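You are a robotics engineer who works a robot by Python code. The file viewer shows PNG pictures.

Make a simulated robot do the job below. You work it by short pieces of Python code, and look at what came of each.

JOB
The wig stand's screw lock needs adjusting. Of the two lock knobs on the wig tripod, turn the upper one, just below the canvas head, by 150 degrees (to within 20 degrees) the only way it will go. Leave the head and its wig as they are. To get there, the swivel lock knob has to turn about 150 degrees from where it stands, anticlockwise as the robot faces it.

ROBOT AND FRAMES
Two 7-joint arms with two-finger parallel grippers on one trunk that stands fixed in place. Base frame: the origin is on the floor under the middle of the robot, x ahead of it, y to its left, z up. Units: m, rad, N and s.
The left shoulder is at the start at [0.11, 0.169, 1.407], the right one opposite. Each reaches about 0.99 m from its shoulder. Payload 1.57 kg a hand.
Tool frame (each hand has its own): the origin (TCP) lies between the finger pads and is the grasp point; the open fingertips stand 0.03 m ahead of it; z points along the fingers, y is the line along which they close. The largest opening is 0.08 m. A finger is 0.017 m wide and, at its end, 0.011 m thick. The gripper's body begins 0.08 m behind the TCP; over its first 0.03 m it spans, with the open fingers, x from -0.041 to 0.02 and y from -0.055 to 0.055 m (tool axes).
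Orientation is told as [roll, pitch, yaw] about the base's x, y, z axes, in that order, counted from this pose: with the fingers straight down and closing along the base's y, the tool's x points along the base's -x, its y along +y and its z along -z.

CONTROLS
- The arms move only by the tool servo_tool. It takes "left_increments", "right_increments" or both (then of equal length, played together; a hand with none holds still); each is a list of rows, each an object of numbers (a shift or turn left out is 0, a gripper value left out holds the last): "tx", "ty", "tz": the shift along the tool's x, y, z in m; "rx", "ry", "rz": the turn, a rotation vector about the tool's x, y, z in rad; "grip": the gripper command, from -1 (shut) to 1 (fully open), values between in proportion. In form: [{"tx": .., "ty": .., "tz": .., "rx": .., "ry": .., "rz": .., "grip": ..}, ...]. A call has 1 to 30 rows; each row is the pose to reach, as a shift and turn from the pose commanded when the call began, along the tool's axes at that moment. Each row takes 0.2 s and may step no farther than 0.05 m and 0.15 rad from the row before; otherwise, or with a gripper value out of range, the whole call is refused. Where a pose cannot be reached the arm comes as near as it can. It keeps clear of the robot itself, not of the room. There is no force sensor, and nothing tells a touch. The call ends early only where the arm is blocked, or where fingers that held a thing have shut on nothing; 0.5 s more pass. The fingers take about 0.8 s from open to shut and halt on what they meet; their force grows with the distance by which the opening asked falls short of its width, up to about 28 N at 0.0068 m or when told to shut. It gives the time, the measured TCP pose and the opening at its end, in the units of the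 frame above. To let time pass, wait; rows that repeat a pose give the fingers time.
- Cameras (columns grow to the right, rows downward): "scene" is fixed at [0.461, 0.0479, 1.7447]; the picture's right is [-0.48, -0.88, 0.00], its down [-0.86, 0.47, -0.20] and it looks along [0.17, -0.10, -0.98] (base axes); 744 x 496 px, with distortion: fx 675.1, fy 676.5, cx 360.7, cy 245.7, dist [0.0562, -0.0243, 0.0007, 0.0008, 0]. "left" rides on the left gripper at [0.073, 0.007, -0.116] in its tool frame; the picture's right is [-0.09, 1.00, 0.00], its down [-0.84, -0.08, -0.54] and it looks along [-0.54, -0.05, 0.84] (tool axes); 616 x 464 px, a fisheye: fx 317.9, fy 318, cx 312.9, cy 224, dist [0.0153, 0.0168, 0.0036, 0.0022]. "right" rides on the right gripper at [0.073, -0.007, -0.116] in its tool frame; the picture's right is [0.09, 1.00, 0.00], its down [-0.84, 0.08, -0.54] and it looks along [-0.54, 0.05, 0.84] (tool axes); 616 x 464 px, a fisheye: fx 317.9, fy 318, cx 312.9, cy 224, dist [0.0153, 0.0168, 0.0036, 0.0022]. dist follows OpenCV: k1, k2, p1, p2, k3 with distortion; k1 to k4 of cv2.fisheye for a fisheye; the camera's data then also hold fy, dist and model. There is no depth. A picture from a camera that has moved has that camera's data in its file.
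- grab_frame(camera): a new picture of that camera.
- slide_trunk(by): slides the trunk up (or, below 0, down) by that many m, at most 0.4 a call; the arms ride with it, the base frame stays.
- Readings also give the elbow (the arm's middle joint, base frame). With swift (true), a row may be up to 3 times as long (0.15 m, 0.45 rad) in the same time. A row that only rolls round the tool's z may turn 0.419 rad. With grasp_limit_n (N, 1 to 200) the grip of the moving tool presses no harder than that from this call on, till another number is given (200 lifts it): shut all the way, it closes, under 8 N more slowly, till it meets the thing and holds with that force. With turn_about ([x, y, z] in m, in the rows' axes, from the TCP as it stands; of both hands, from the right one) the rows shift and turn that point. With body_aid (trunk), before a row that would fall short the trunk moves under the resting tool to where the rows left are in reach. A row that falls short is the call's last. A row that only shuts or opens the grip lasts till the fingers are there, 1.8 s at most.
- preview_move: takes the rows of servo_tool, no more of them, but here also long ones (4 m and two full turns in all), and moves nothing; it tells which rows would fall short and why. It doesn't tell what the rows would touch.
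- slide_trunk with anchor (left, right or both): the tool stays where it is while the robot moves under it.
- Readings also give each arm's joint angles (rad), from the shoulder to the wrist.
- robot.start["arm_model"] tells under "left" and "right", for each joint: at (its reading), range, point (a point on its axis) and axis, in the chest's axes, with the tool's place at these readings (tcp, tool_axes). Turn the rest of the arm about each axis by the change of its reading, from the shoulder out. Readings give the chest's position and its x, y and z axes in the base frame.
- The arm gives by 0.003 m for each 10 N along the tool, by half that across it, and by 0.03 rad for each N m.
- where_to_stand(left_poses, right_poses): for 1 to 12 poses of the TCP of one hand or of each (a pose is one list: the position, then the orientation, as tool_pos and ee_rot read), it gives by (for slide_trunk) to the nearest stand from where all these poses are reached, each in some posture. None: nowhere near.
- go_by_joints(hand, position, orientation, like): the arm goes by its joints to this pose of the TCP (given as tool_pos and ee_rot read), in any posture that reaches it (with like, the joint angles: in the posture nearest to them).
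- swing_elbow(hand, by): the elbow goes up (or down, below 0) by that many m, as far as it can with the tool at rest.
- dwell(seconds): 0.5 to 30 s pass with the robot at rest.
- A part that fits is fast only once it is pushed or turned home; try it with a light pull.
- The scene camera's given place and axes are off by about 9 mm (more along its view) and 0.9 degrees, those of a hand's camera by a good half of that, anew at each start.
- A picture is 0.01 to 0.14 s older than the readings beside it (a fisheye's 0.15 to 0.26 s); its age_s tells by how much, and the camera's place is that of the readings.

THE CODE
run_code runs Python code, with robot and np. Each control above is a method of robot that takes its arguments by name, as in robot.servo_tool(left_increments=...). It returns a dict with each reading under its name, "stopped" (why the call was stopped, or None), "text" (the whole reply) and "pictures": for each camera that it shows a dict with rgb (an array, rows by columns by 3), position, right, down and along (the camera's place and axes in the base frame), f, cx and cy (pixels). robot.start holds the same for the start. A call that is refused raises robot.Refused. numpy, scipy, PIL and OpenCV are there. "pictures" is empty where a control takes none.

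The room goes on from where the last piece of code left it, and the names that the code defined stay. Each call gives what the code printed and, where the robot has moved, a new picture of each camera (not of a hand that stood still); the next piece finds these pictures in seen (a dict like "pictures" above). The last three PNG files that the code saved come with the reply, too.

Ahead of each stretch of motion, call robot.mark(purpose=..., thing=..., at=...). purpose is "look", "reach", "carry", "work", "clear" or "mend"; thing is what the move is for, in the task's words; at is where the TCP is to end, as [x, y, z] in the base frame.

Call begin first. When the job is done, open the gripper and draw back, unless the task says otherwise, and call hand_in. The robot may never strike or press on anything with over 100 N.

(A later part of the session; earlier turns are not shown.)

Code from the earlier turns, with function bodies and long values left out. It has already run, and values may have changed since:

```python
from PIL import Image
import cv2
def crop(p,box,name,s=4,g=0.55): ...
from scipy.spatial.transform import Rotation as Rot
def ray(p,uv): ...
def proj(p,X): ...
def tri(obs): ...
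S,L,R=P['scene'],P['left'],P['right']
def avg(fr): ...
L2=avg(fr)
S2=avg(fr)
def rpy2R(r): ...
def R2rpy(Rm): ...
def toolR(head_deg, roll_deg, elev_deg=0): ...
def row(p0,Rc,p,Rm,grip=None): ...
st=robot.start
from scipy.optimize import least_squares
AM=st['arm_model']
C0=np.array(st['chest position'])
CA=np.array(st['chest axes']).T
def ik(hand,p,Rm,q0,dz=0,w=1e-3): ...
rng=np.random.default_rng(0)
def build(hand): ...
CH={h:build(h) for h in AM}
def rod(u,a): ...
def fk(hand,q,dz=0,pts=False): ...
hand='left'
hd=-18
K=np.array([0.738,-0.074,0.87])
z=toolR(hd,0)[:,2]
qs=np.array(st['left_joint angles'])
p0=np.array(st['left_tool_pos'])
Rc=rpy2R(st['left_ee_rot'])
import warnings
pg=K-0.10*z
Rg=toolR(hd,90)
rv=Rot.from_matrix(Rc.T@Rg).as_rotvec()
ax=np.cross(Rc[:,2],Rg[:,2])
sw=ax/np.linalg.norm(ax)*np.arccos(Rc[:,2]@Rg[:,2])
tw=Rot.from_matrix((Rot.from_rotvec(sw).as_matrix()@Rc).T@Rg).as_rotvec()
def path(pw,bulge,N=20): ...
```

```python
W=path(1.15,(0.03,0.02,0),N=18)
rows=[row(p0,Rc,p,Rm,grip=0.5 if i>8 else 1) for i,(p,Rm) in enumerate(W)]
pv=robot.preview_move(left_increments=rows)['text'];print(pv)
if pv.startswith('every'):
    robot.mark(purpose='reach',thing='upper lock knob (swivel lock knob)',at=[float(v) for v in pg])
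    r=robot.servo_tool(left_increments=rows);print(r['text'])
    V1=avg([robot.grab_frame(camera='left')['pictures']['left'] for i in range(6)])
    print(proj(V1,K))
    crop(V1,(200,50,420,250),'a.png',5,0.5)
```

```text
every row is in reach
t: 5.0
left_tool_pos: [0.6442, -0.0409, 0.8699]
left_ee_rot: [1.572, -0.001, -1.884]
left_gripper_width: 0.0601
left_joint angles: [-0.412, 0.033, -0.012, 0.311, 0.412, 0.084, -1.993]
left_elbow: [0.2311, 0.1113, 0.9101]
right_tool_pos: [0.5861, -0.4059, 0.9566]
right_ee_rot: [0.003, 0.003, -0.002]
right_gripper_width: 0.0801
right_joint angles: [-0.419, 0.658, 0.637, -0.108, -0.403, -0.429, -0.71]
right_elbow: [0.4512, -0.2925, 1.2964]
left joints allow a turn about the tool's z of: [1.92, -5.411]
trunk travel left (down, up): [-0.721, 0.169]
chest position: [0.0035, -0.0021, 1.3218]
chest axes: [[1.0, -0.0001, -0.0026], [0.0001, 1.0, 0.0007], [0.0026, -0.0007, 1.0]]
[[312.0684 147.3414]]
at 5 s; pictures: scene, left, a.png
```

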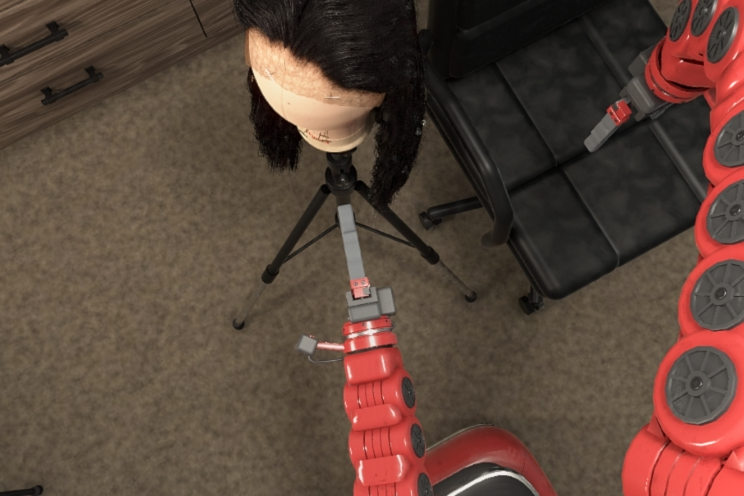

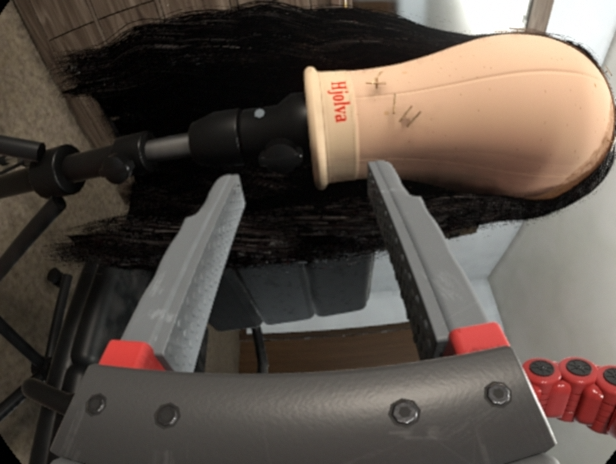

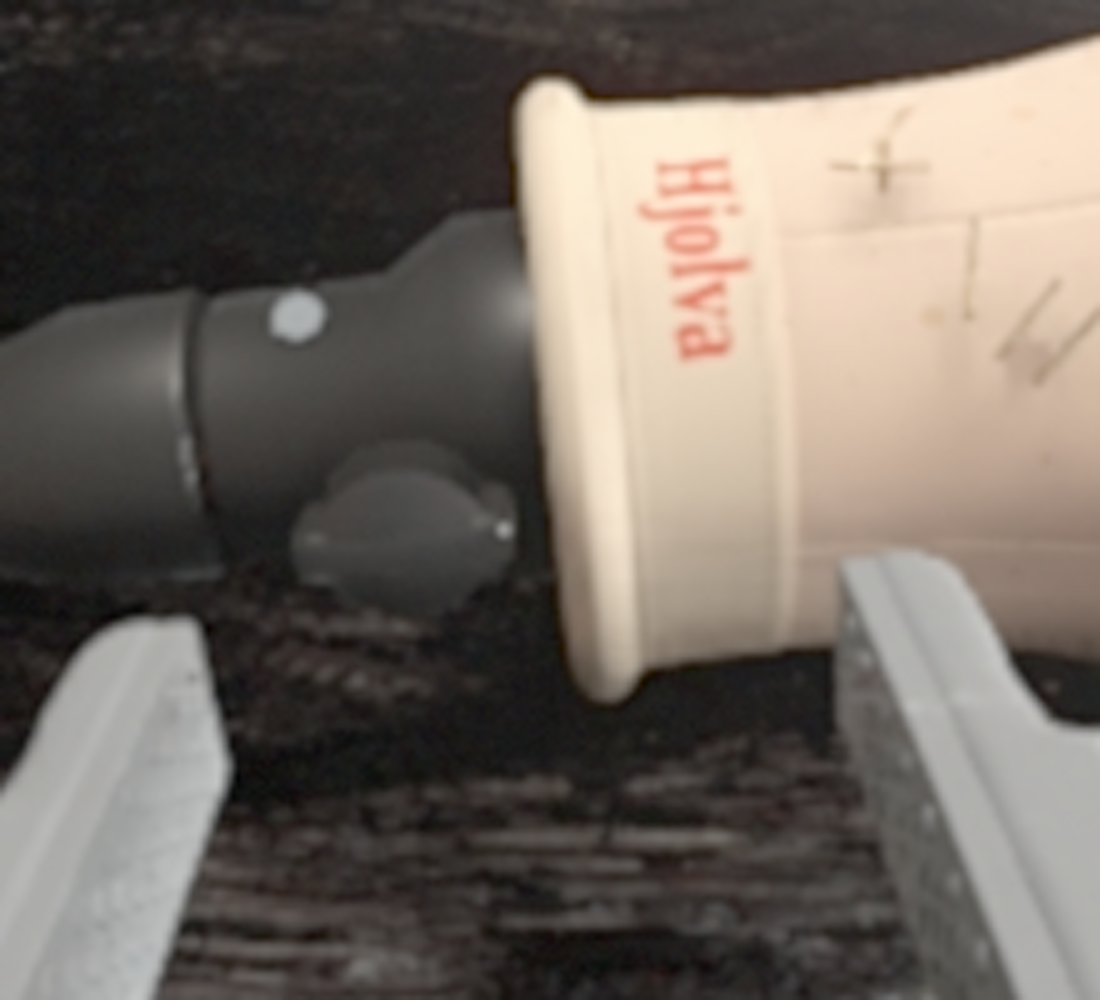

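```python
V1=avg([robot.grab_frame(camera='left')['pictures']['left'] for i in range(20)])
S3=avg([robot.grab_frame(camera='scene')['pictures']['scene'] for i in range(12)])
def crop2(p,box,name,s=10,lo=5,hi=60,marks=[]):
    im=np.clip((p['rgb'][box[1]:box[3],box[0]:box[2]].astype(float)-lo)/(hi-lo),0,1)
    im=cv2.resize((im**0.8*255).astype(np.uint8),None,fx=s,fy=s,interpolation=cv2.INTER_CUBIC)
    for m in marks:
        cv2.circle(im,(int(round((m[0]-box[0]+0.5)*s)),int(round((m[1]-box[1]+0.5)*s))),2,(0,255,0),-1)
    Image.fromarray(im).save(name)
crop2(V1,(230,100,320,185),'a.png',11,5,55)
crop2(V1,(80,120,170,200),'b.png',11,5,70)
crop2(S3,(315,140,370,200),'c.png',16,5,110)
print(V1['position'],V1['right'],V1['down'],V1['along'])
print('rivet',tri([(V1,(259.1,112.6)),(L2,(110.2,216.9))]))
print('a',tri([(V1,(340.5,118.7)),(L2,(82.3,222.3))]))
print('H',tri([(V1,(338.3,85.5)),(L2,(96.9,238))]))
print('a scene',tri([(V1,(340.5,118.7)),(L2,(82.3,222.3)),(S3,(327,141.7))]))
```

```text
[0.5556 0.0633 0.8774] [-0.0281 -0.0867  0.9959] [-0.7745 -0.628  -0.0765] [ 0.6319 -0.7734 -0.0495]
rivet (array([ 0.792 , -0.0813,  0.8311]), [0.0098, 0.0098])
a (array([ 0.7616, -0.0759,  0.8976]), [0.009, 0.009])
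H (array([ 0.7867, -0.06  ,  0.8992]), [0.0095, 0.0095])
a scene (array([ 0.7552, -0.0676,  0.8997]), [0.0084, 0.0119, 0.0054])
at 5 s; pictures: a.png, b.png, c.png
```

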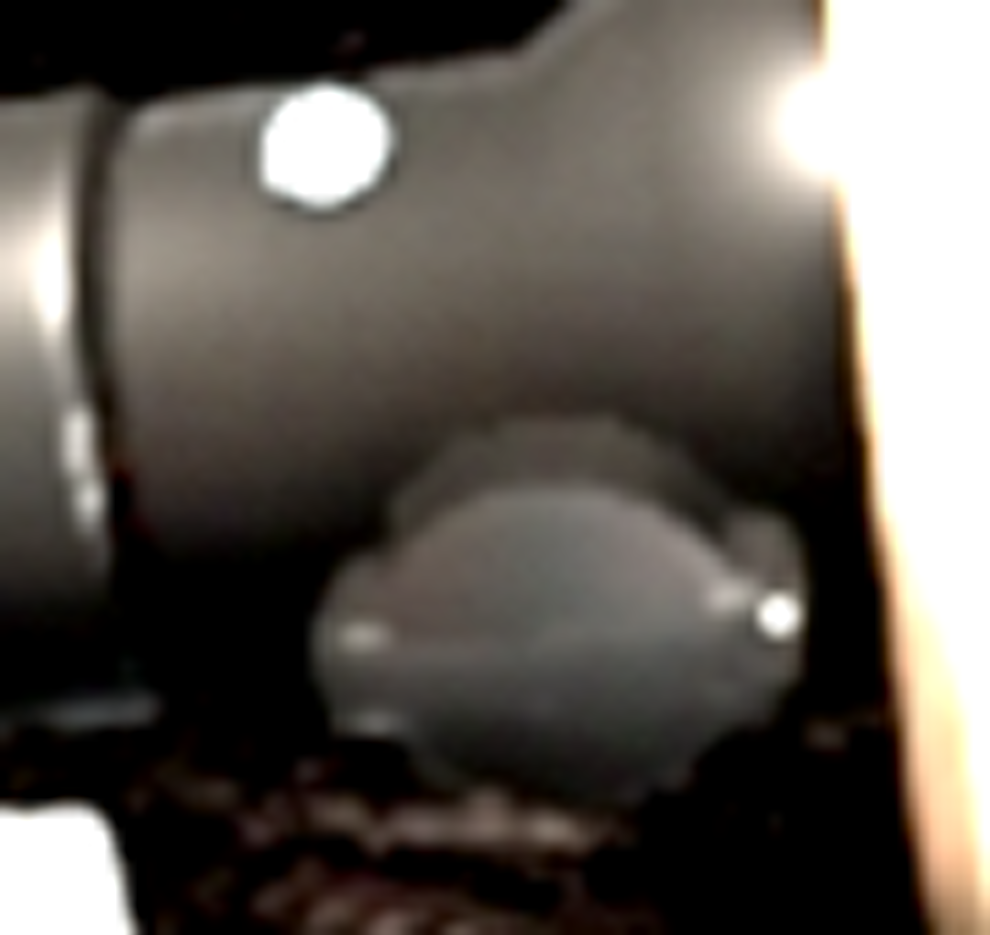

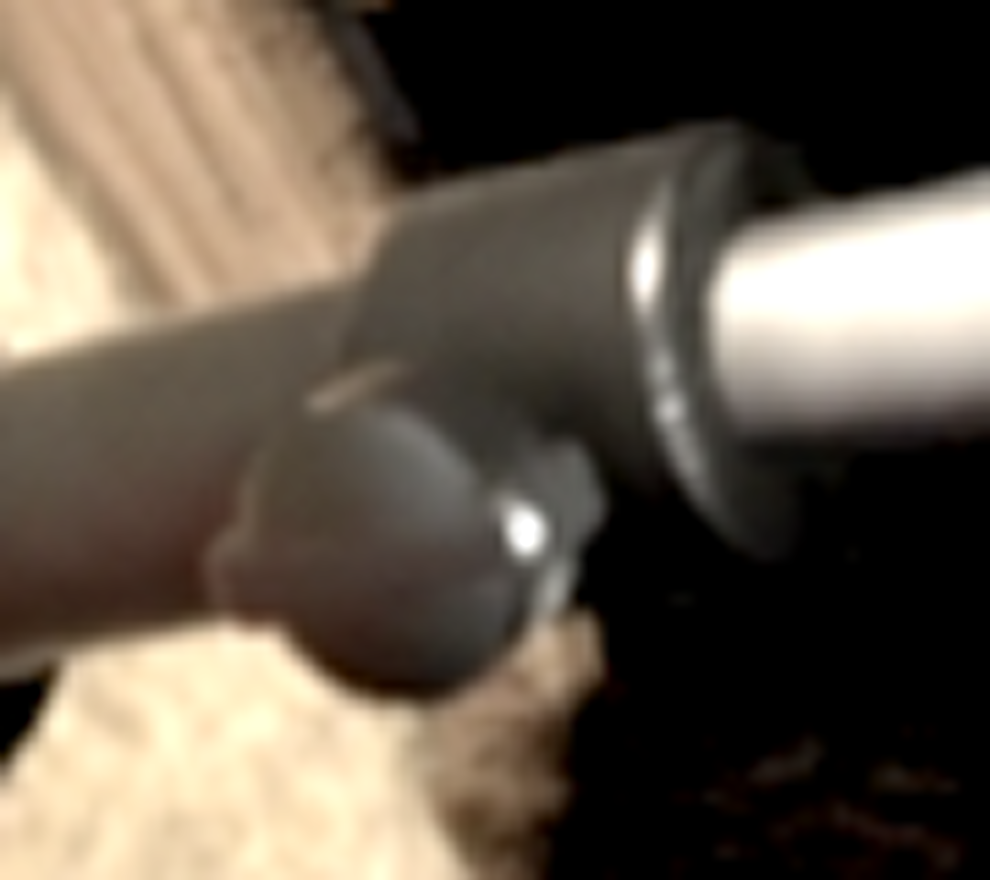

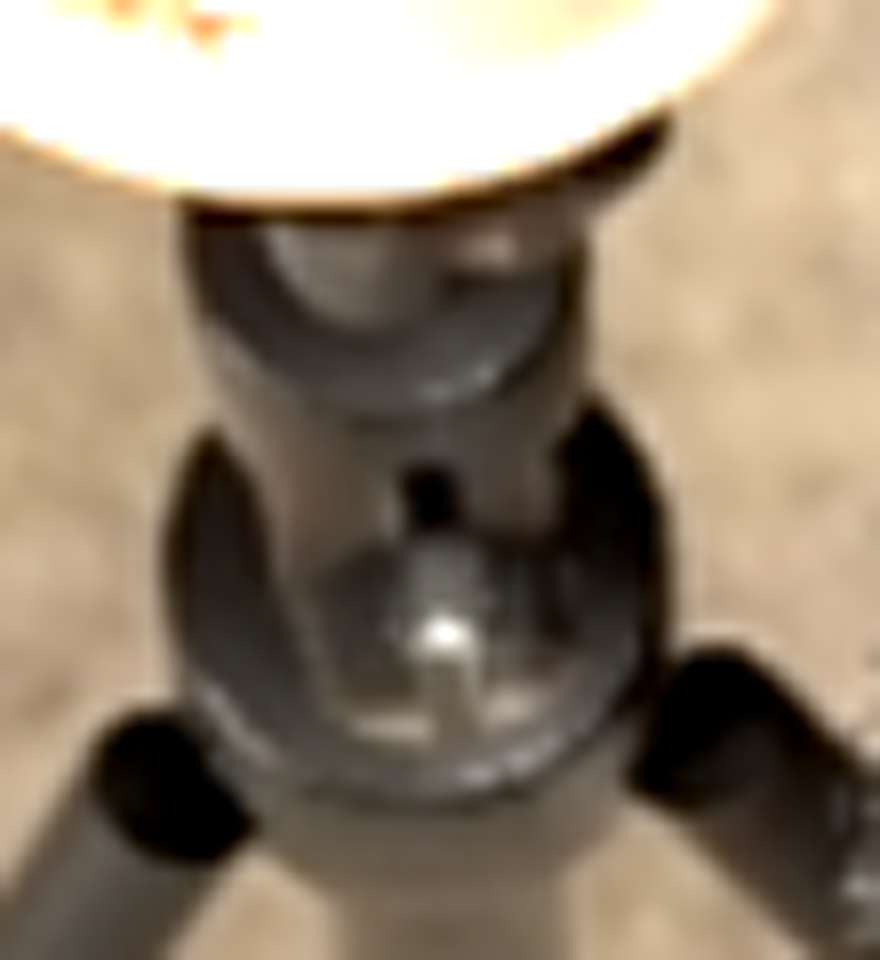

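```python
r1=r
def tool(rr,h='left'): return np.array(rr[h+'_tool_pos']),rpy2R(rr[h+'_ee_rot'])
def tips(rr,h='left'):
    p,Rm=tool(rr,h);w=rr[h+'_gripper_width']/2
    return np.array([p+Rm@np.array([x,s*(w+t),0.03]) for s in (-1,1) for t in (0,0.011) for x in (0.0085,-0.0085)])
print(proj(V1,tips(r1)));print(proj(L2,tips(st)))
print(proj(S3,tips(r1)),proj(S2,tips(st)),proj(S2,tips(st,'right')))
def panel(items,name,s=8,cols=2):
    ims=[]
    for p,c,hw,marks,hi in items:
        box=(c[0]-hw,c[1]-hw,c[0]+hw,c[1]+hw)
        crop2(p,box,'tmp.bmp',s,0,hi,marks);im=np.array(Image.open('tmp.bmp'))
        for u in range((box[0]//10+1)*10,box[2],10):
            x=int((u-box[0]+.5)*s);cv2.line(im,(x,0),(x,8),(255,255,0),1);cv2.putText(im,str(u),(x-12,20),0,0.4,(255,255,0))
        for v in range((box[1]//10+1)*10,box[3],10):
            y=int((v-box[1]+.5)*s);cv2.line(im,(0,y),(8,y),(255,255,0),1);cv2.putText(im,str(v),(10,y+4),0,0.4,(255,255,0))
        ims.append(im)
    while len(ims)%cols: ims.append(ims[0]*0)
    Image.fromarray(np.vstack([np.hstack(ims[i:i+cols]) for i in range(0,len(ims),cols)])).save(name)
panel([(V1,(230,190),30,proj(V1,tips(r1)),200),(V1,(380,180),30,proj(V1,tips(r1)),200),(L2,(210,195),30,proj(L2,tips(st)),200),(L2,(400,180),30,proj(L2,tips(st)),200)],'a.png')
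panel([(S3,(345,220),30,proj(S3,tips(r1)),200),(S2,(125,275),30,proj(S2,tips(st)),200),(S2,(600,135),30,proj(S2,tips(st,'right')),200)],'b.png')
```

```text
[[250.9442 177.4866]
 [256.7814 206.2382]
 [230.4929 179.6935]
 [237.1796 207.9985]
 [369.317  167.4237]
 [369.5722 197.1733]
 [390.7114 166.096 ]
 [389.9603 195.7277]]
[[231.3108 180.3442]
 [237.8496 208.5716]
 [211.6253 182.5325]
 [218.9231 210.2682]
 [386.9479 167.4623]
 [386.271  196.9703]
 [407.8147 166.3286]
 [406.1901 195.6429]]
[[342.9066 210.641 ]
 [354.9952 208.3778]
 [343.1161 212.5863]
 [355.0663 210.3478]
 [341.6705 199.1625]
 [354.5761 196.7543]
 [341.4259 196.8914]
 [354.4932 194.4547]] [[139.4122 282.0354]
 [132.3409 267.614 ]
 [149.2732 276.8838]
 [142.1754 262.5118]
 [ 66.3274 320.1813]
 [ 59.4572 305.3812]
 [ 56.0825 325.5246]
 [ 49.2413 310.6699]] [[656.4161 109.8921]
 [648.9639  98.8985]
 [663.7993 105.9115]
 [656.326   94.9396]
 [602.4009 139.0256]
 [595.1034 127.87  ]
 [594.9478 143.0473]
 [587.6715 131.8689]]
at 5 s; pictures: a.png, b.png
```

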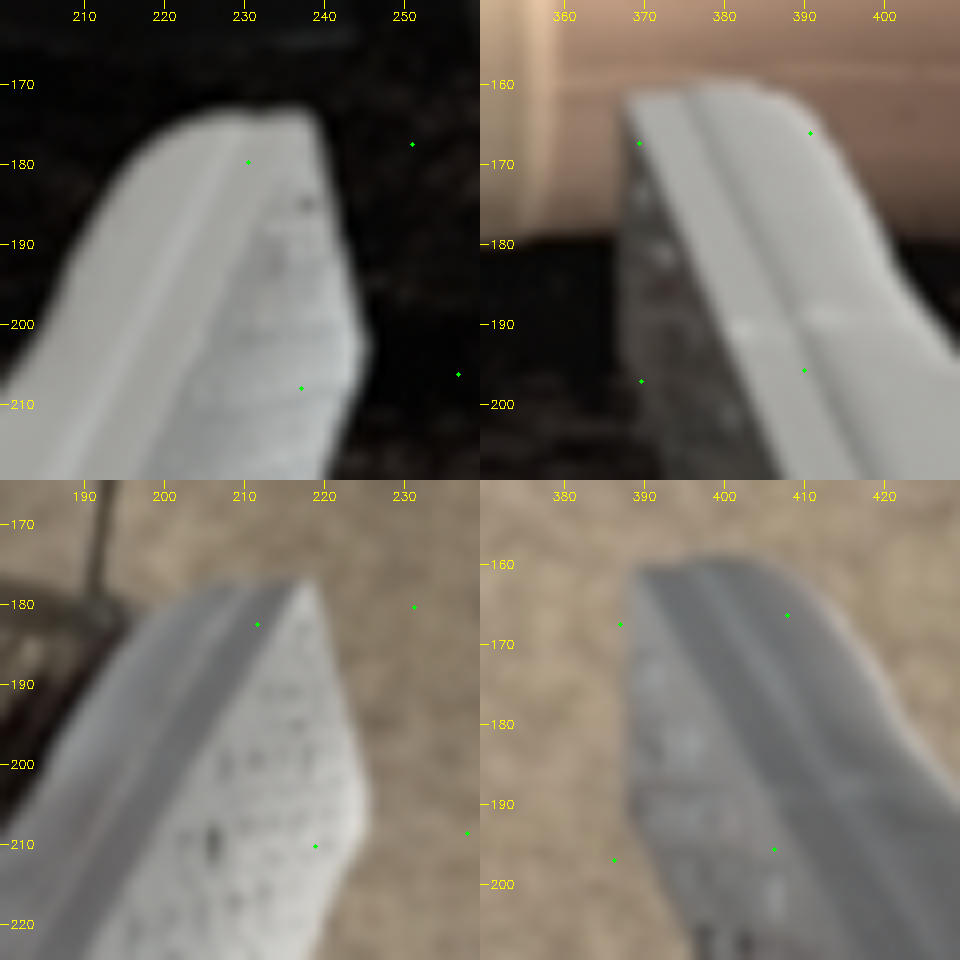

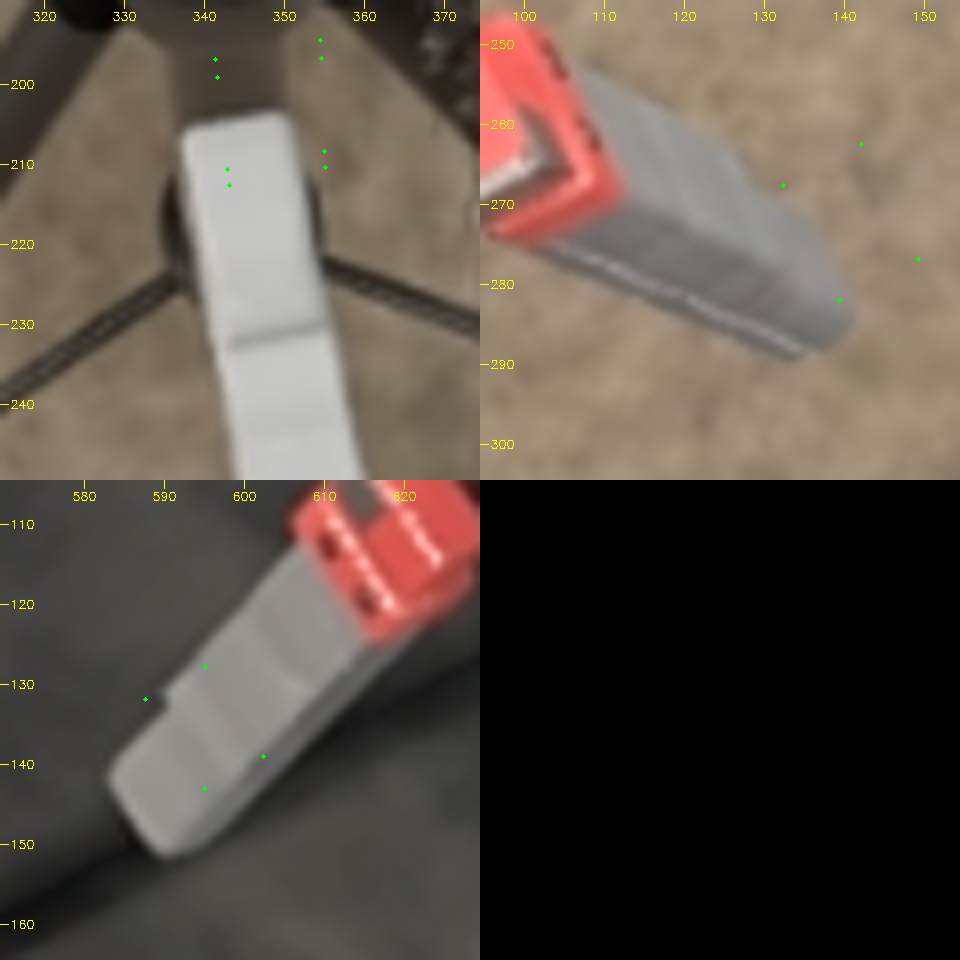

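```python
panel([(L2,(80,235),30,[],255),(V1,(345,100),30,[],255),(V1,(395,100),30,[],255),(S3,(315,135),30,[],255)],'a.png')
panel([(L2,(140,175),40,[],120),(V1,(50,175),40,[],120),(S3,(340,180),40,[],120),(L2,(100,205),40,[],70)],'b.png',s=6)
panel([(L2,(60,340),60,[],255),(V1,(555,110),60,[],255),(S3,(305,80),60,[],255)],'c.png',s=4)
```

```text
at 5 s; pictures: a.png, b.png, c.png
```

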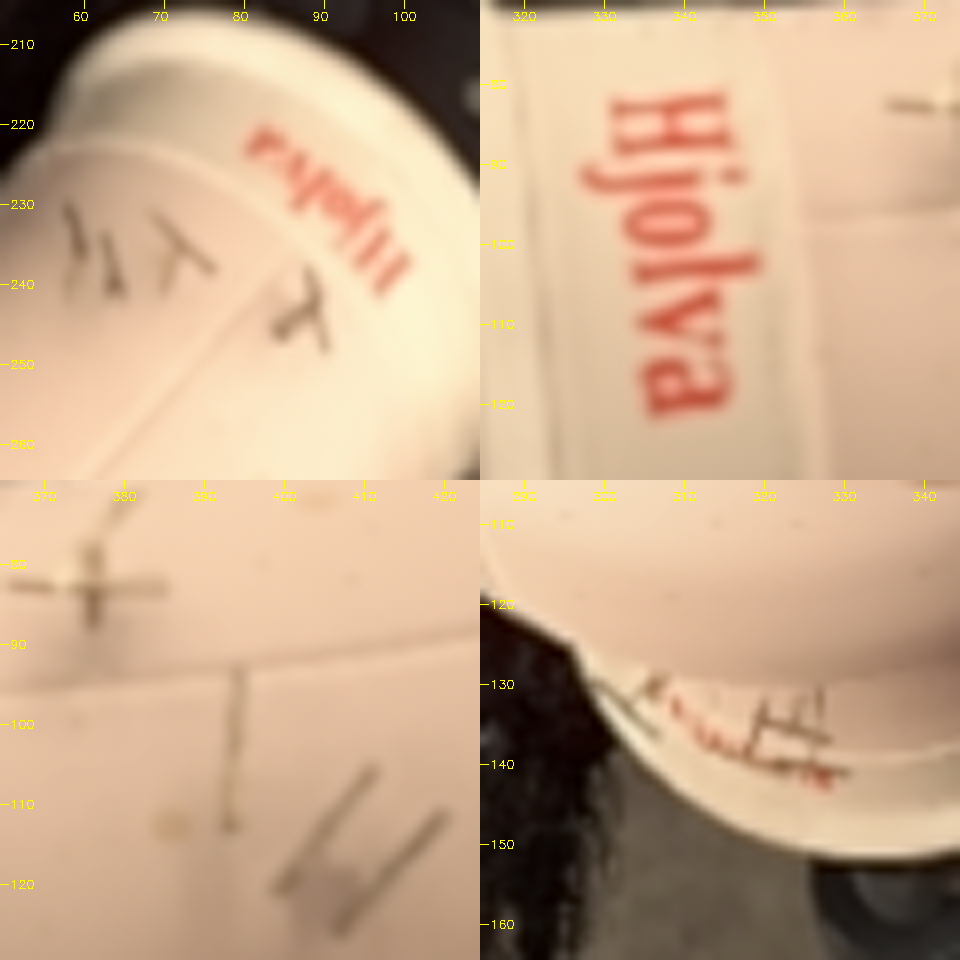

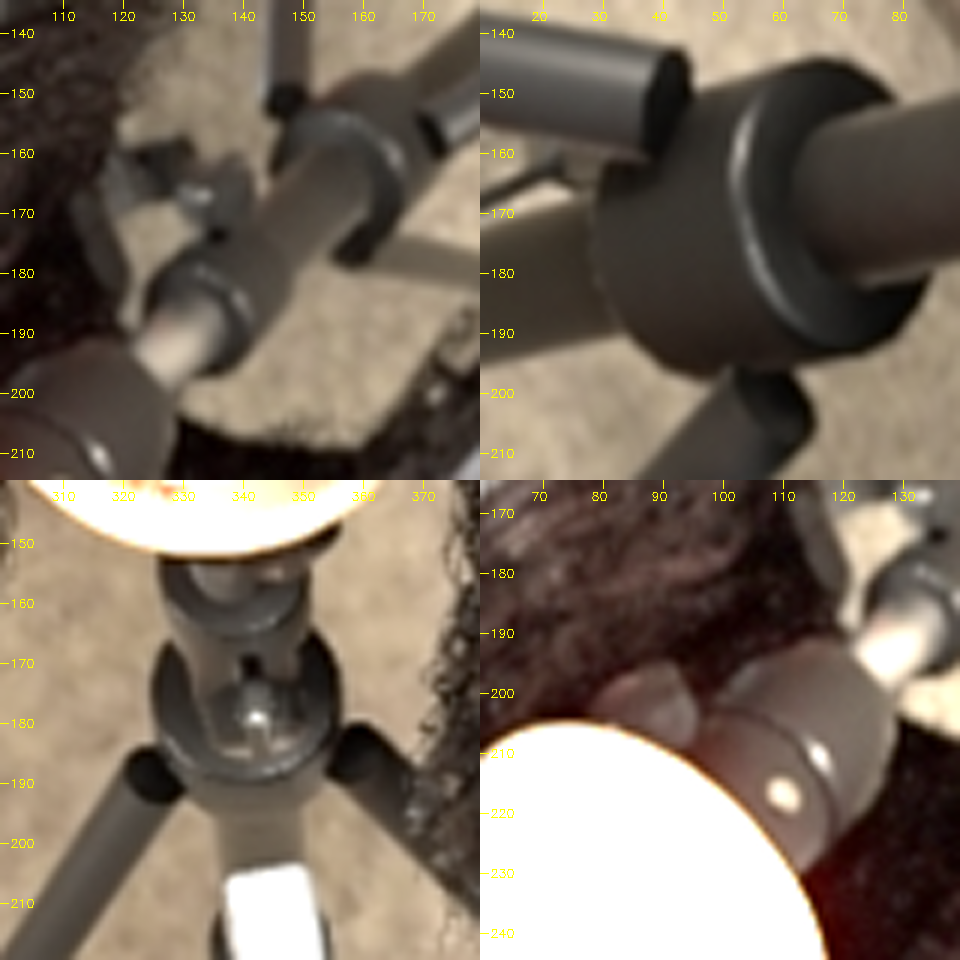

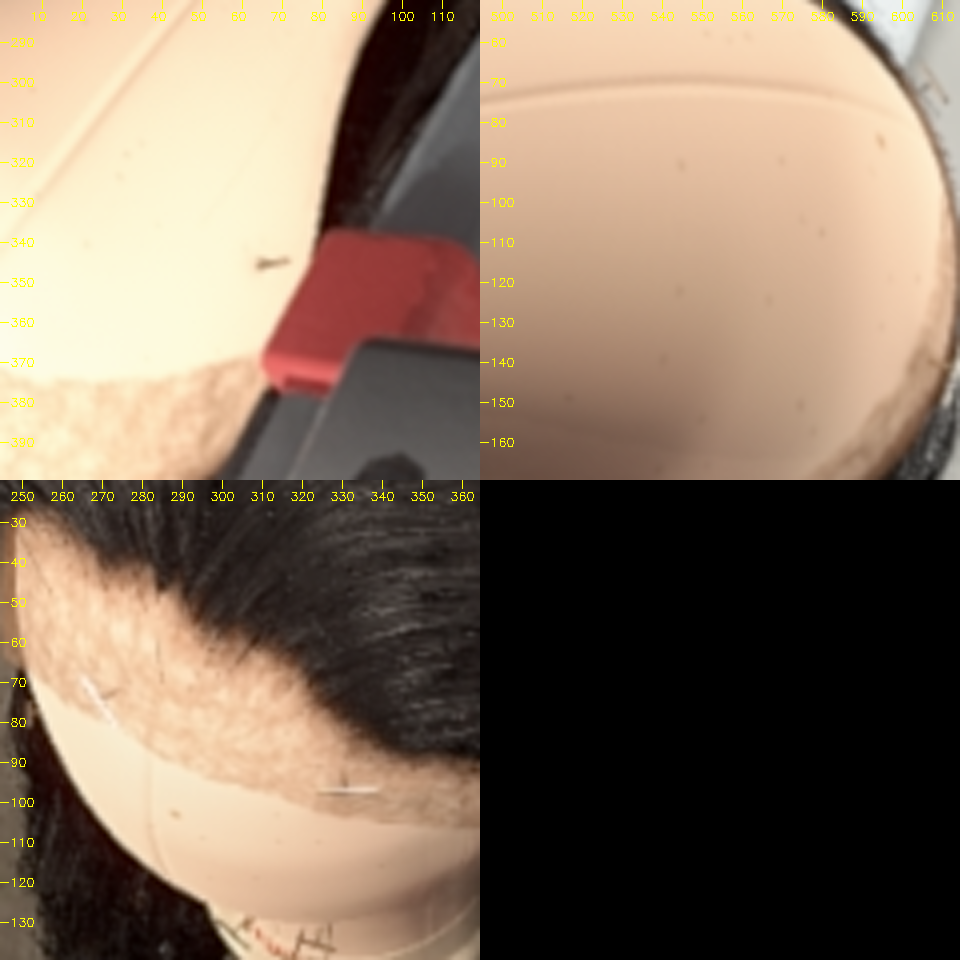

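```python
def adj(p,x):
    q=dict(p);A=np.stack([p['right'],p['down'],p['along']],1)
    q['position']=p['position']+A@x[:3];B=A@Rot.from_rotvec(x[3:6]).as_matrix()
    q['right'],q['down'],q['along']=B.T;return q
views={'V1':(V1,0),'L':(L2,0),'S':(S3,1),'R':(R,2)}
F={'a':(0.5,{'V1':(340.3,118.7),'L':(82.3,222.4),'S':(327,141.8)}),
'H':(0.7,{'V1':(338,85),'L':(97.3,238),'S':(308.5,132.7)}),
'rivet':(0.4,{'V1':(259.1,112.8),'L':(110.2,216.8)}),
'pinA':(0.6,{'V1':(394.2,93),'L':(76.5,238.5)}),
'pinB':(0.6,{'V1':(393,113.5),'L':(68.7,231.2),'S':(330.5,141.3)}),
'legL':(1.2,{'V1':(40.8,151.5),'L':(171,157),'S':(325.5,188.7)}),
'legR':(1.2,{'V1':(58.5,202),'L':(147,151.5),'S':(358.5,184.7)}),
'col1':(1.5,{'V1':(68,168.5),'L':(156,164),'S':(340.5,175)}),
'col2':(1.2,{'V1':(146,150.5),'L':(132.5,187.5),'S':(338.7,153.5)}),
'lowknob':(1.5,{'V1':(115.5,168),'L':(135.5,166.5),'S':(342.2,178.5)}),
'footL':(1.5,{'S':(238,324),'L':(312,81),'R':(481,139)}),
'footR':(1.5,{'S':(470,297),'L':(157,47)}),
'hub':(2,{'S':(345,220),'L':(201,123),'R':(412,166)}),
}
def tp(rr,v,h='left'):
    p,Rm=tool(rr,h);return p+Rm@np.array(v)
# view, reading, hand, side, xsign, extra y, pixel, sigma
G=[('V1',r1,'left',-1,1,0,(239,173),0.7),('V1',r1,'left',-1,-1,0,(245.7,203.5),1.2),('V1',r1,'left',1,1,0,(367.3,161),0.7),('V1',r1,'left',1,-1,0,(366.7,193),1.2),
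('L',st,'left',-1,1,0,(218.3,176.5),0.7),('L',st,'left',-1,-1,0,(225.7,206.5),1.2),('L',st,'left',1,1,0,(388.5,160.3),0.7),('L',st,'left',1,-1,0,(387.5,192),1.2),
('S',r1,'left',1,0,0.007,(343.8,204.3),1),('S',st,'left',-1,1,0,(133.5,289.7),1.5),('S',st,'right',1,0,0.008,(586,147),2)]
def BA(F,G,views):
    names=list(F);X0=[tri([(views[v][0],uv) for v,uv in F[n][1].items()])[0] for n in names]
    def f(x):
        cams={v:adj(p,x[6*i:6*i+6]) for v,(p,i) in views.items()}
        res=[x[:6]/[.004,.004,.009,.008,.008,.008],x[6:12]/[.007,.007,.015,.014,.014,.014],x[12:18]/[.004,.004,.009,.008,.008,.008],x[18:20]/[.002,.0007]]
        for j,n in enumerate(names):
            for v,uv in F[n][1].items():res.append((proj(cams[v],x[20+3*j:23+3*j])[0]-uv)/F[n][0])
        for v,rr,h,s,xs,ey,uv,sg in G:
            res.append((proj(cams[v],tp(rr,[xs*0.0085,s*(rr[h+'_gripper_width']/2+ey+x[19]),0.03+x[18]],h))[0]-uv)/sg)
        return np.concatenate(res)
    s=least_squares(f,np.r_[np.zeros(20),np.ravel(X0)],loss='soft_l1',x_scale=0.01)
    print(s.x[:6],s.x[6:12],s.x[12:18],s.x[18:20],'\nres',s.fun[20:].round(1))
    X={n:s.x[20+3*j:23+3*j] for j,n in enumerate(names)}
    for n in X:print(n,X[n])
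    return s.x,X
xc,X=BA(F,G,views)
```

```text
[ 0.0023 -0.0001  0.0137 -0.0032  0.0037  0.0068] [ 0.0032 -0.0025 -0.0028  0.0091  0.0032 -0.0047] [ 0.0001 -0.0014 -0.0012  0.0055  0.0003 -0.0017] [0.0003 0.0001] 
res [ -0.   -0.2   0.1   0.4   0.7   0.4   0.1  -0.2   0.1  -1.4   0.   -0.9
  -0.1  -0.1  -0.3   0.    0.1   0.1   0.2   0.   -0.2   0.3  -0.7  -0.1
 -10.3  -0.1   0.1   0.1   0.3   0.2   0.1   0.2   0.1  -0.1   0.2   0.2
   0.4   0.2   0.    0.1   0.1   0.3  -0.    0.2   0.2   0.5   0.6   0.3
  -0.3   0.2   0.1   0.    0.2   0.    0.1   0.1  -0.3  -0.2  -0.3  -0.4
  -0.1  -0.   -0.   -0.1   0.   -0.2  -0.1  -0.2  -0.    0.2   0.2  -0.5
   0.1  -0.3   0.3   0.4   1.   -0.5   1.5   0.2  -0.3  -0.5   0.1   0.2
  -1.8   0.5  -0.7   0.8  -0.2   0.2   0.7  -0.1   0.8  -0.3]
a [ 0.7621 -0.0733  0.8949]
H [ 0.7859 -0.0576  0.8963]
rivet [ 0.7921 -0.0787  0.8314]
pinA [ 0.7621 -0.0545  0.9336]
pinB [ 0.7521 -0.0654  0.931 ]
legL [ 0.7946 -0.0715  0.586 ]
legR [ 0.7734 -0.1279  0.5828]
col1 [ 0.8002 -0.1051  0.6003]
col2 [ 0.8015 -0.1051  0.7094]
lowknob [ 0.7656 -0.0928  0.6953]
footL [0.7493 0.2363 0.0199]
footR [ 0.5256 -0.321   0.0094]
hub [ 0.8009 -0.1074  0.2715]
at 5 s; pictures: none, as the robot has not moved
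```

```python
del F['pinB'][1]['S']
xc,X=BA(F,G,views)
cV,cL,cS=adj(V1,xc[:6]),adj(L2,xc[:6]),adj(S3,xc[6:12])
print(tri([(cV,(281,155)),(cL,(87.5,203.5))]))
print(tri([(cV,(281,155)),(cS,(344.5,146))]))
print('wing low front',tri([(cV,(261,161)),(cS,(345.5,156))]))
def virt(p,c,name,half=0.04,n=640,lo=5,hi=60,marks=[]):
    a=c-p['position'];a/=np.linalg.norm(a);rt=np.cross(a,[0,0,1]);rt/=np.linalg.norm(rt);dn=np.cross(a,rt)
    g=np.linspace(-half,half,n);U,Vv=np.meshgrid(g,g)
    uv=proj(p,c+U.reshape(-1,1)*rt+Vv.reshape(-1,1)*dn).reshape(n,n,2).astype(np.float32)
    im=cv2.remap(p['rgb'].astype(np.float32),uv[...,0],uv[...,1],cv2.INTER_CUBIC)
    im=(np.clip((im-lo)/(hi-lo),0,1)**0.7*255).astype(np.uint8)
    D=np.linalg.norm(c-p['position'])
    for m in marks:
        v=m-p['position'];v=v*D/(v@a)
        cv2.circle(im,(int((v@rt/half+1)*n/2),int((v@dn/half+1)*n/2)),1,(0,255,0),-1)
    for k in np.arange(-half,half,0.01):
        x=int((k/half+1)*n/2);cv2.line(im,(x,0),(x,10),(255,255,0));cv2.line(im,(0,x),(10,x),(255,255,0))
    if name:Image.fromarray(im).save(name)
    return im
c=tri([(cV,(281,155)),(cL,(87.5,203.5)),(cS,(344.5,146))])[0];print(c)
Image.fromarray(np.hstack([virt(cV,c,None,lo=3,hi=45,marks=[c]),virt(cL,c,None,hi=50,marks=[c]),virt(cS,c,None,hi=100,marks=[c])])).save('a.png')
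c2=X['lowknob']
Image.fromarray(np.hstack([virt(cV,c2,None,lo=3,hi=60,marks=[c2]),virt(cL,c2,None,hi=80,marks=[c2]),virt(cS,c2,None,hi=70,marks=[c2])])).save('b.png')
```

```text
[ 0.0023 -0.0001  0.0135 -0.003   0.004   0.0063] [ 0.0044 -0.0025 -0.0031  0.0092  0.0022 -0.0043] [ 0.0002 -0.0013 -0.0013  0.0053  0.0005 -0.0015] [0.0004 0.0001] 
res [-0.   0.   0.1  0.4  0.2  0.3  0.1  0.   0.  -1.4 -0.3 -0.9 -0.1 -0.1
 -0.3  0.   0.1  0.1  0.2  0.  -0.1 -0.2 -0.5 -0.1  0.1  0.1  0.3  0.2
  0.1  0.2  0.1 -0.2  0.2  0.1  0.4  0.2  0.   0.1  0.1  0.3 -0.   0.2
  0.2  0.5  0.5  0.3 -0.3  0.2  0.1  0.   0.2  0.   0.1  0.  -0.3 -0.1
 -0.2 -0.3 -0.1 -0.  -0.  -0.1  0.  -0.2 -0.1 -0.2 -0.   0.2  0.2 -0.5
  0.1 -0.3  0.3  0.4  1.1 -0.4  1.5  0.2 -0.3 -0.5  0.1  0.2 -1.8  0.6
 -0.7  0.8 -0.5  0.1  0.6 -0.1  0.6 -0.3]
a [ 0.7622 -0.0734  0.8949]
H [ 0.786  -0.0576  0.8963]
rivet [ 0.7922 -0.0786  0.8313]
pinA [ 0.7622 -0.0544  0.9337]
pinB [ 0.7522 -0.0651  0.9311]
legL [ 0.7947 -0.0716  0.5857]
legR [ 0.7735 -0.1281  0.5826]
col1 [ 0.8003 -0.1053  0.6001]
col2 [ 0.8016 -0.1052  0.7092]
lowknob [ 0.7658 -0.0929  0.6951]
footL [0.7494 0.2367 0.0205]
footR [ 0.5258 -0.3199  0.0118]
hub [ 0.801  -0.1071  0.2718]
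(array([ 0.7569, -0.0969,  0.8476]), [0.0009, 0.0009])
(array([ 0.7611, -0.0995,  0.8476]), [0.0013, 0.0013])
wing low front (array([ 0.752 , -0.096 ,  0.8331]), [0.0014, 0.0014])
[ 0.7597 -0.0987  0.8469]
at 5 s; pictures: a.png, b.png
```

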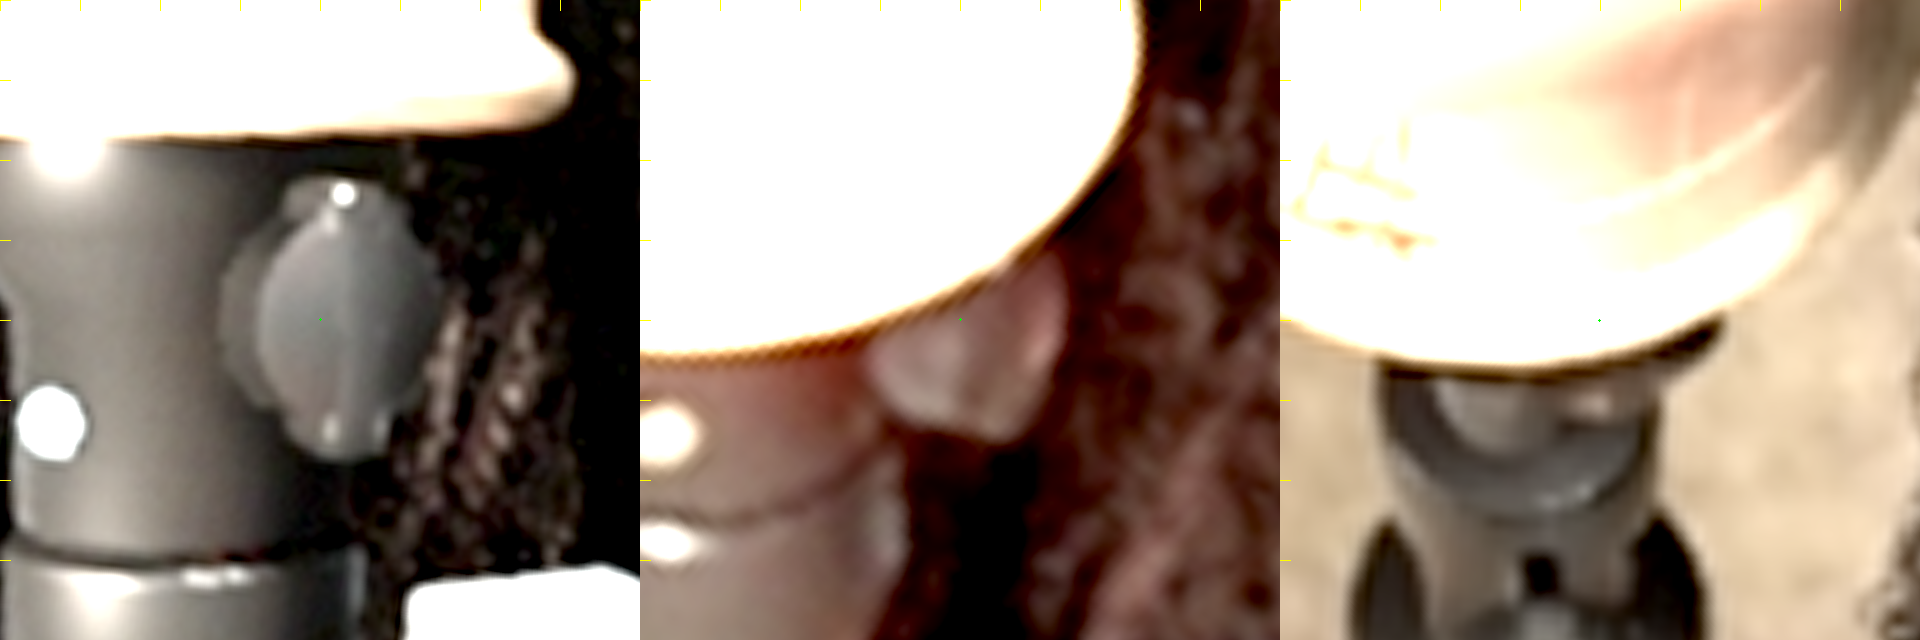

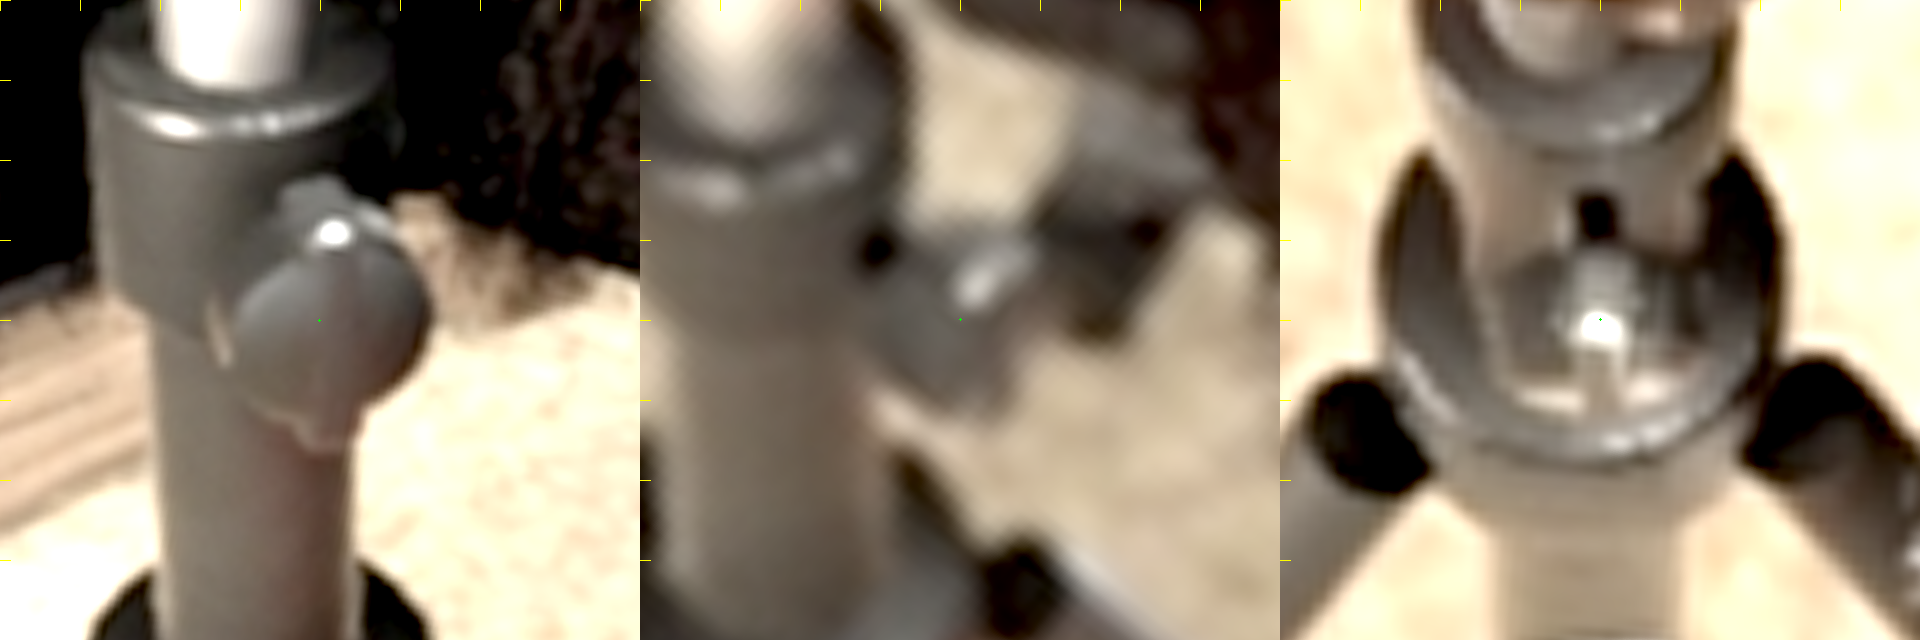

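```python
from scipy.ndimage import map_coordinates
def edge(p,a,b,ch=0):
    t=np.linspace(0,1,200);pts=np.outer(1-t,a)+np.outer(t,b)
    v=map_coordinates(p['rgb'][...,ch].astype(float),[pts[:,1],pts[:,0]],order=3)
    g=np.abs(np.gradient(v));return pts[np.argmax(g)]
eV=[edge(V1,(298+(v-70)*0.08,v),(309+(v-70)*0.08,v)) for v in range(72,186,8)]+[edge(V1,(310,60),(310,70)),edge(V1,(322,195),(322,185)),edge(V1,(301,62),(308,70)),edge(V1,(313,193),(320,185)),edge(V1,(319,62),(312,70)),edge(V1,(330,193),(323,185))]
cc=np.array([83,238.])
eL=[edge(L2,cc+44*np.array([np.cos(a),np.sin(a)]),cc+25*np.array([np.cos(a),np.sin(a)])) for a in np.radians(np.arange(-130,40,10))]
cc=np.array([334,112.])
eS=[edge(S3,cc+45*np.array([np.cos(a),np.sin(a)]),cc+35*np.array([np.cos(a),np.sin(a)])) for a in np.radians(np.arange(20,155,10))]
panel([(V1,(320,128),70,eV,255),(L2,(85,235),70,eL,255),(S3,(335,130),70,eS,255)],'a.png',s=4,cols=3)
RS=[ray(cV,e) for e in eV]+[ray(cL,e) for e in eL]+[ray(cS,e) for e in eS]
th=np.linspace(0,2*np.pi,1440)
def ring(x):
    Rm=Rot.from_rotvec([x[3],x[4],0]).as_matrix()
    return x[:3]+(np.stack([np.cos(th),np.sin(th),0*th],1)*x[5])@Rm.T
def f(x):
    c=ring(x);return np.array([(np.linalg.norm(np.cross(c-o,d),axis=1).min()-x[6]) for o,d in RS])*1000
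s=least_squares(f,[0.801,-0.104,0.877,0,0,0.047,0.005],x_scale=0.01,loss='soft_l1',f_scale=0.3);print(s.x,s.fun.round(1));rim=s.x
```

```text
[ 0.8005 -0.1049  0.8763 -0.0216 -0.0219  0.0511  0.004 ] [ 0.3  0.2  0.2 -0.2 -0.  -0.5  0.  -0.2 -0.5  0.2 -0.   0.5  0.5  0.6
  0.9 -0.7  0.1 -0.2 -3.2  0.1  0.3  0.5  0.4 -0.  -0.2 -0.2 -0.1  0.1
 -0.1  0.  -0.  -0.2 -0.   0.1  0.4 -0.2  0.1 -0.3 -0.3  0.  -1.6 -0.5
 -0.3 -0.2 -0.  -0.3 -0.   0.1  0.1  0.2  0.3  0.5]
at 5 s; pictures: a.png
```

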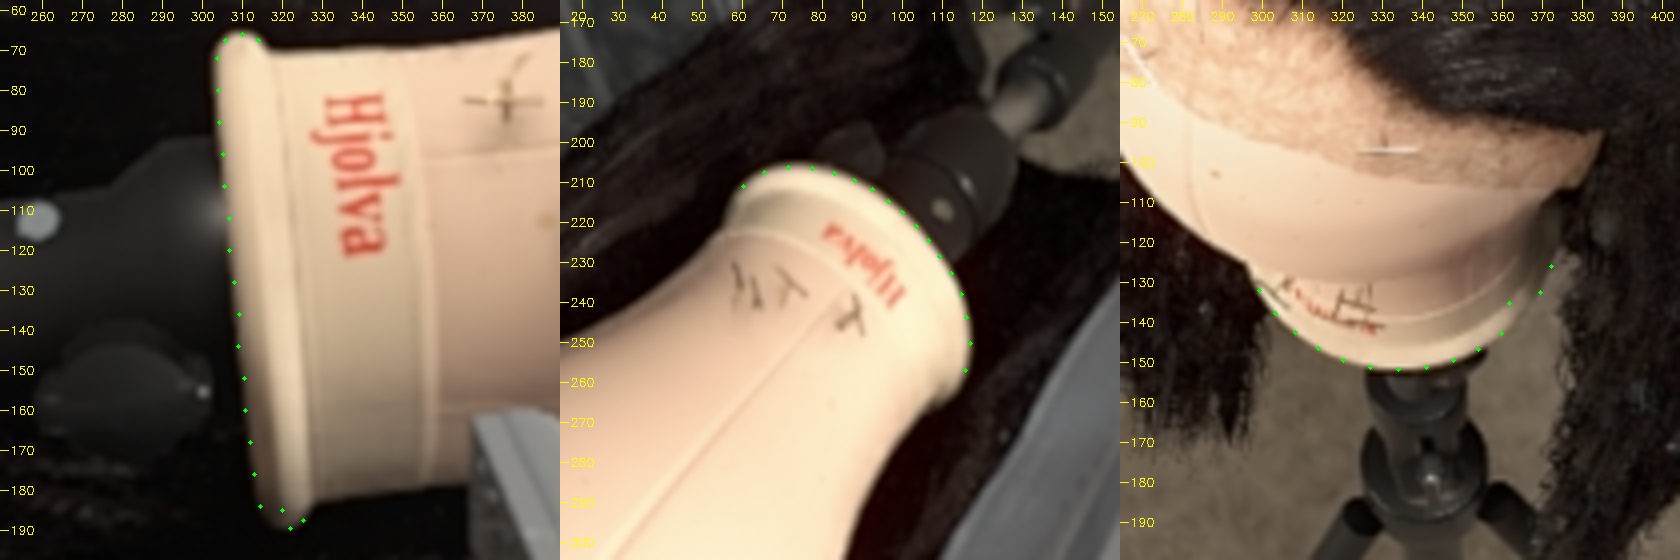

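```python
def vray(p,c,xy,half=0.04,n=640):
    a=c-p['position'];a/=np.linalg.norm(a);rt=np.cross(a,[0,0,1]);rt/=np.linalg.norm(rt);dn=np.cross(a,rt)
    d=c+(xy[0]*2/n-1)*half*rt+(xy[1]*2/n-1)*half*dn-p['position'];return p['position'],d/np.linalg.norm(d)
pole=np.array([0.801,-0.105])
def circ(h,d,zz,rad,pole=pole,t=th):
    a=np.array([np.cos(h),np.sin(h),0]);y=np.array([-np.sin(h),np.cos(h),0])
    return np.r_[pole,zz]-d*a+rad*(np.outer(np.cos(t),y)+np.outer(np.sin(t),[0,0,1]))
front=[vray(cV,c,xy) for xy in [(258,320),(270,265),(300,232),(275,380),(440,300),(425,250),(420,390)]]+[vray(cS,c,xy) for xy in [(445,325),(430,357),(390,385)]]+[vray(cL,c,xy) for xy in [(428,300),(418,360)]]
back=[vray(cV,c,xy) for xy in [(220,320),(232,270),(240,385)]]+[vray(cL,c,xy) for xy in [(230,365),(245,400)]]
def f(x):
    A=circ(x[0],x[1],x[3],x[4]);B=circ(x[0],x[2],x[3],x[4])
    return np.array([np.linalg.norm(np.cross(A-o,d),axis=1).min() for o,d in front]+[np.linalg.norm(np.cross(B-o,d),axis=1).min() for o,d in back])*1000
s=least_squares(f,[-0.15,0.048,0.038,0.847,0.013],x_scale=0.01);print(s.x,np.degrees(s.x[0]),s.fun.round(1));kx=s.x
mk=np.vstack([circ(kx[0],kx[1],kx[3],kx[4],t=th[::40]),circ(kx[0],kx[2],kx[3],kx[4],t=th[::40])]+[np.c_[pole[0]+0.024*np.cos(th[::30]),pole[1]+0.024*np.sin(th[::30]),0*th[::30]+0.815]])
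Image.fromarray(np.hstack([virt(cV,c,None,lo=3,hi=45,marks=mk),virt(cL,c,None,hi=50,marks=mk),virt(cS,c,None,hi=100,marks=mk)])).save('a.png')
virt(cV,np.r_[pole,0.83],'b.png',half=0.12,n=960,lo=3,hi=60,marks=mk);
```

```text
[-0.1334  0.049   0.0374  0.8474  0.0134] -7.643033692495518 [0.1 0.6 0.4 0.5 0.7 0.2 0.1 0.7 0.4 0.2 0.4 1.5 0.7 0.9 0.3 0.8 0.6]
at 5 s; pictures: a.png, b.png
```

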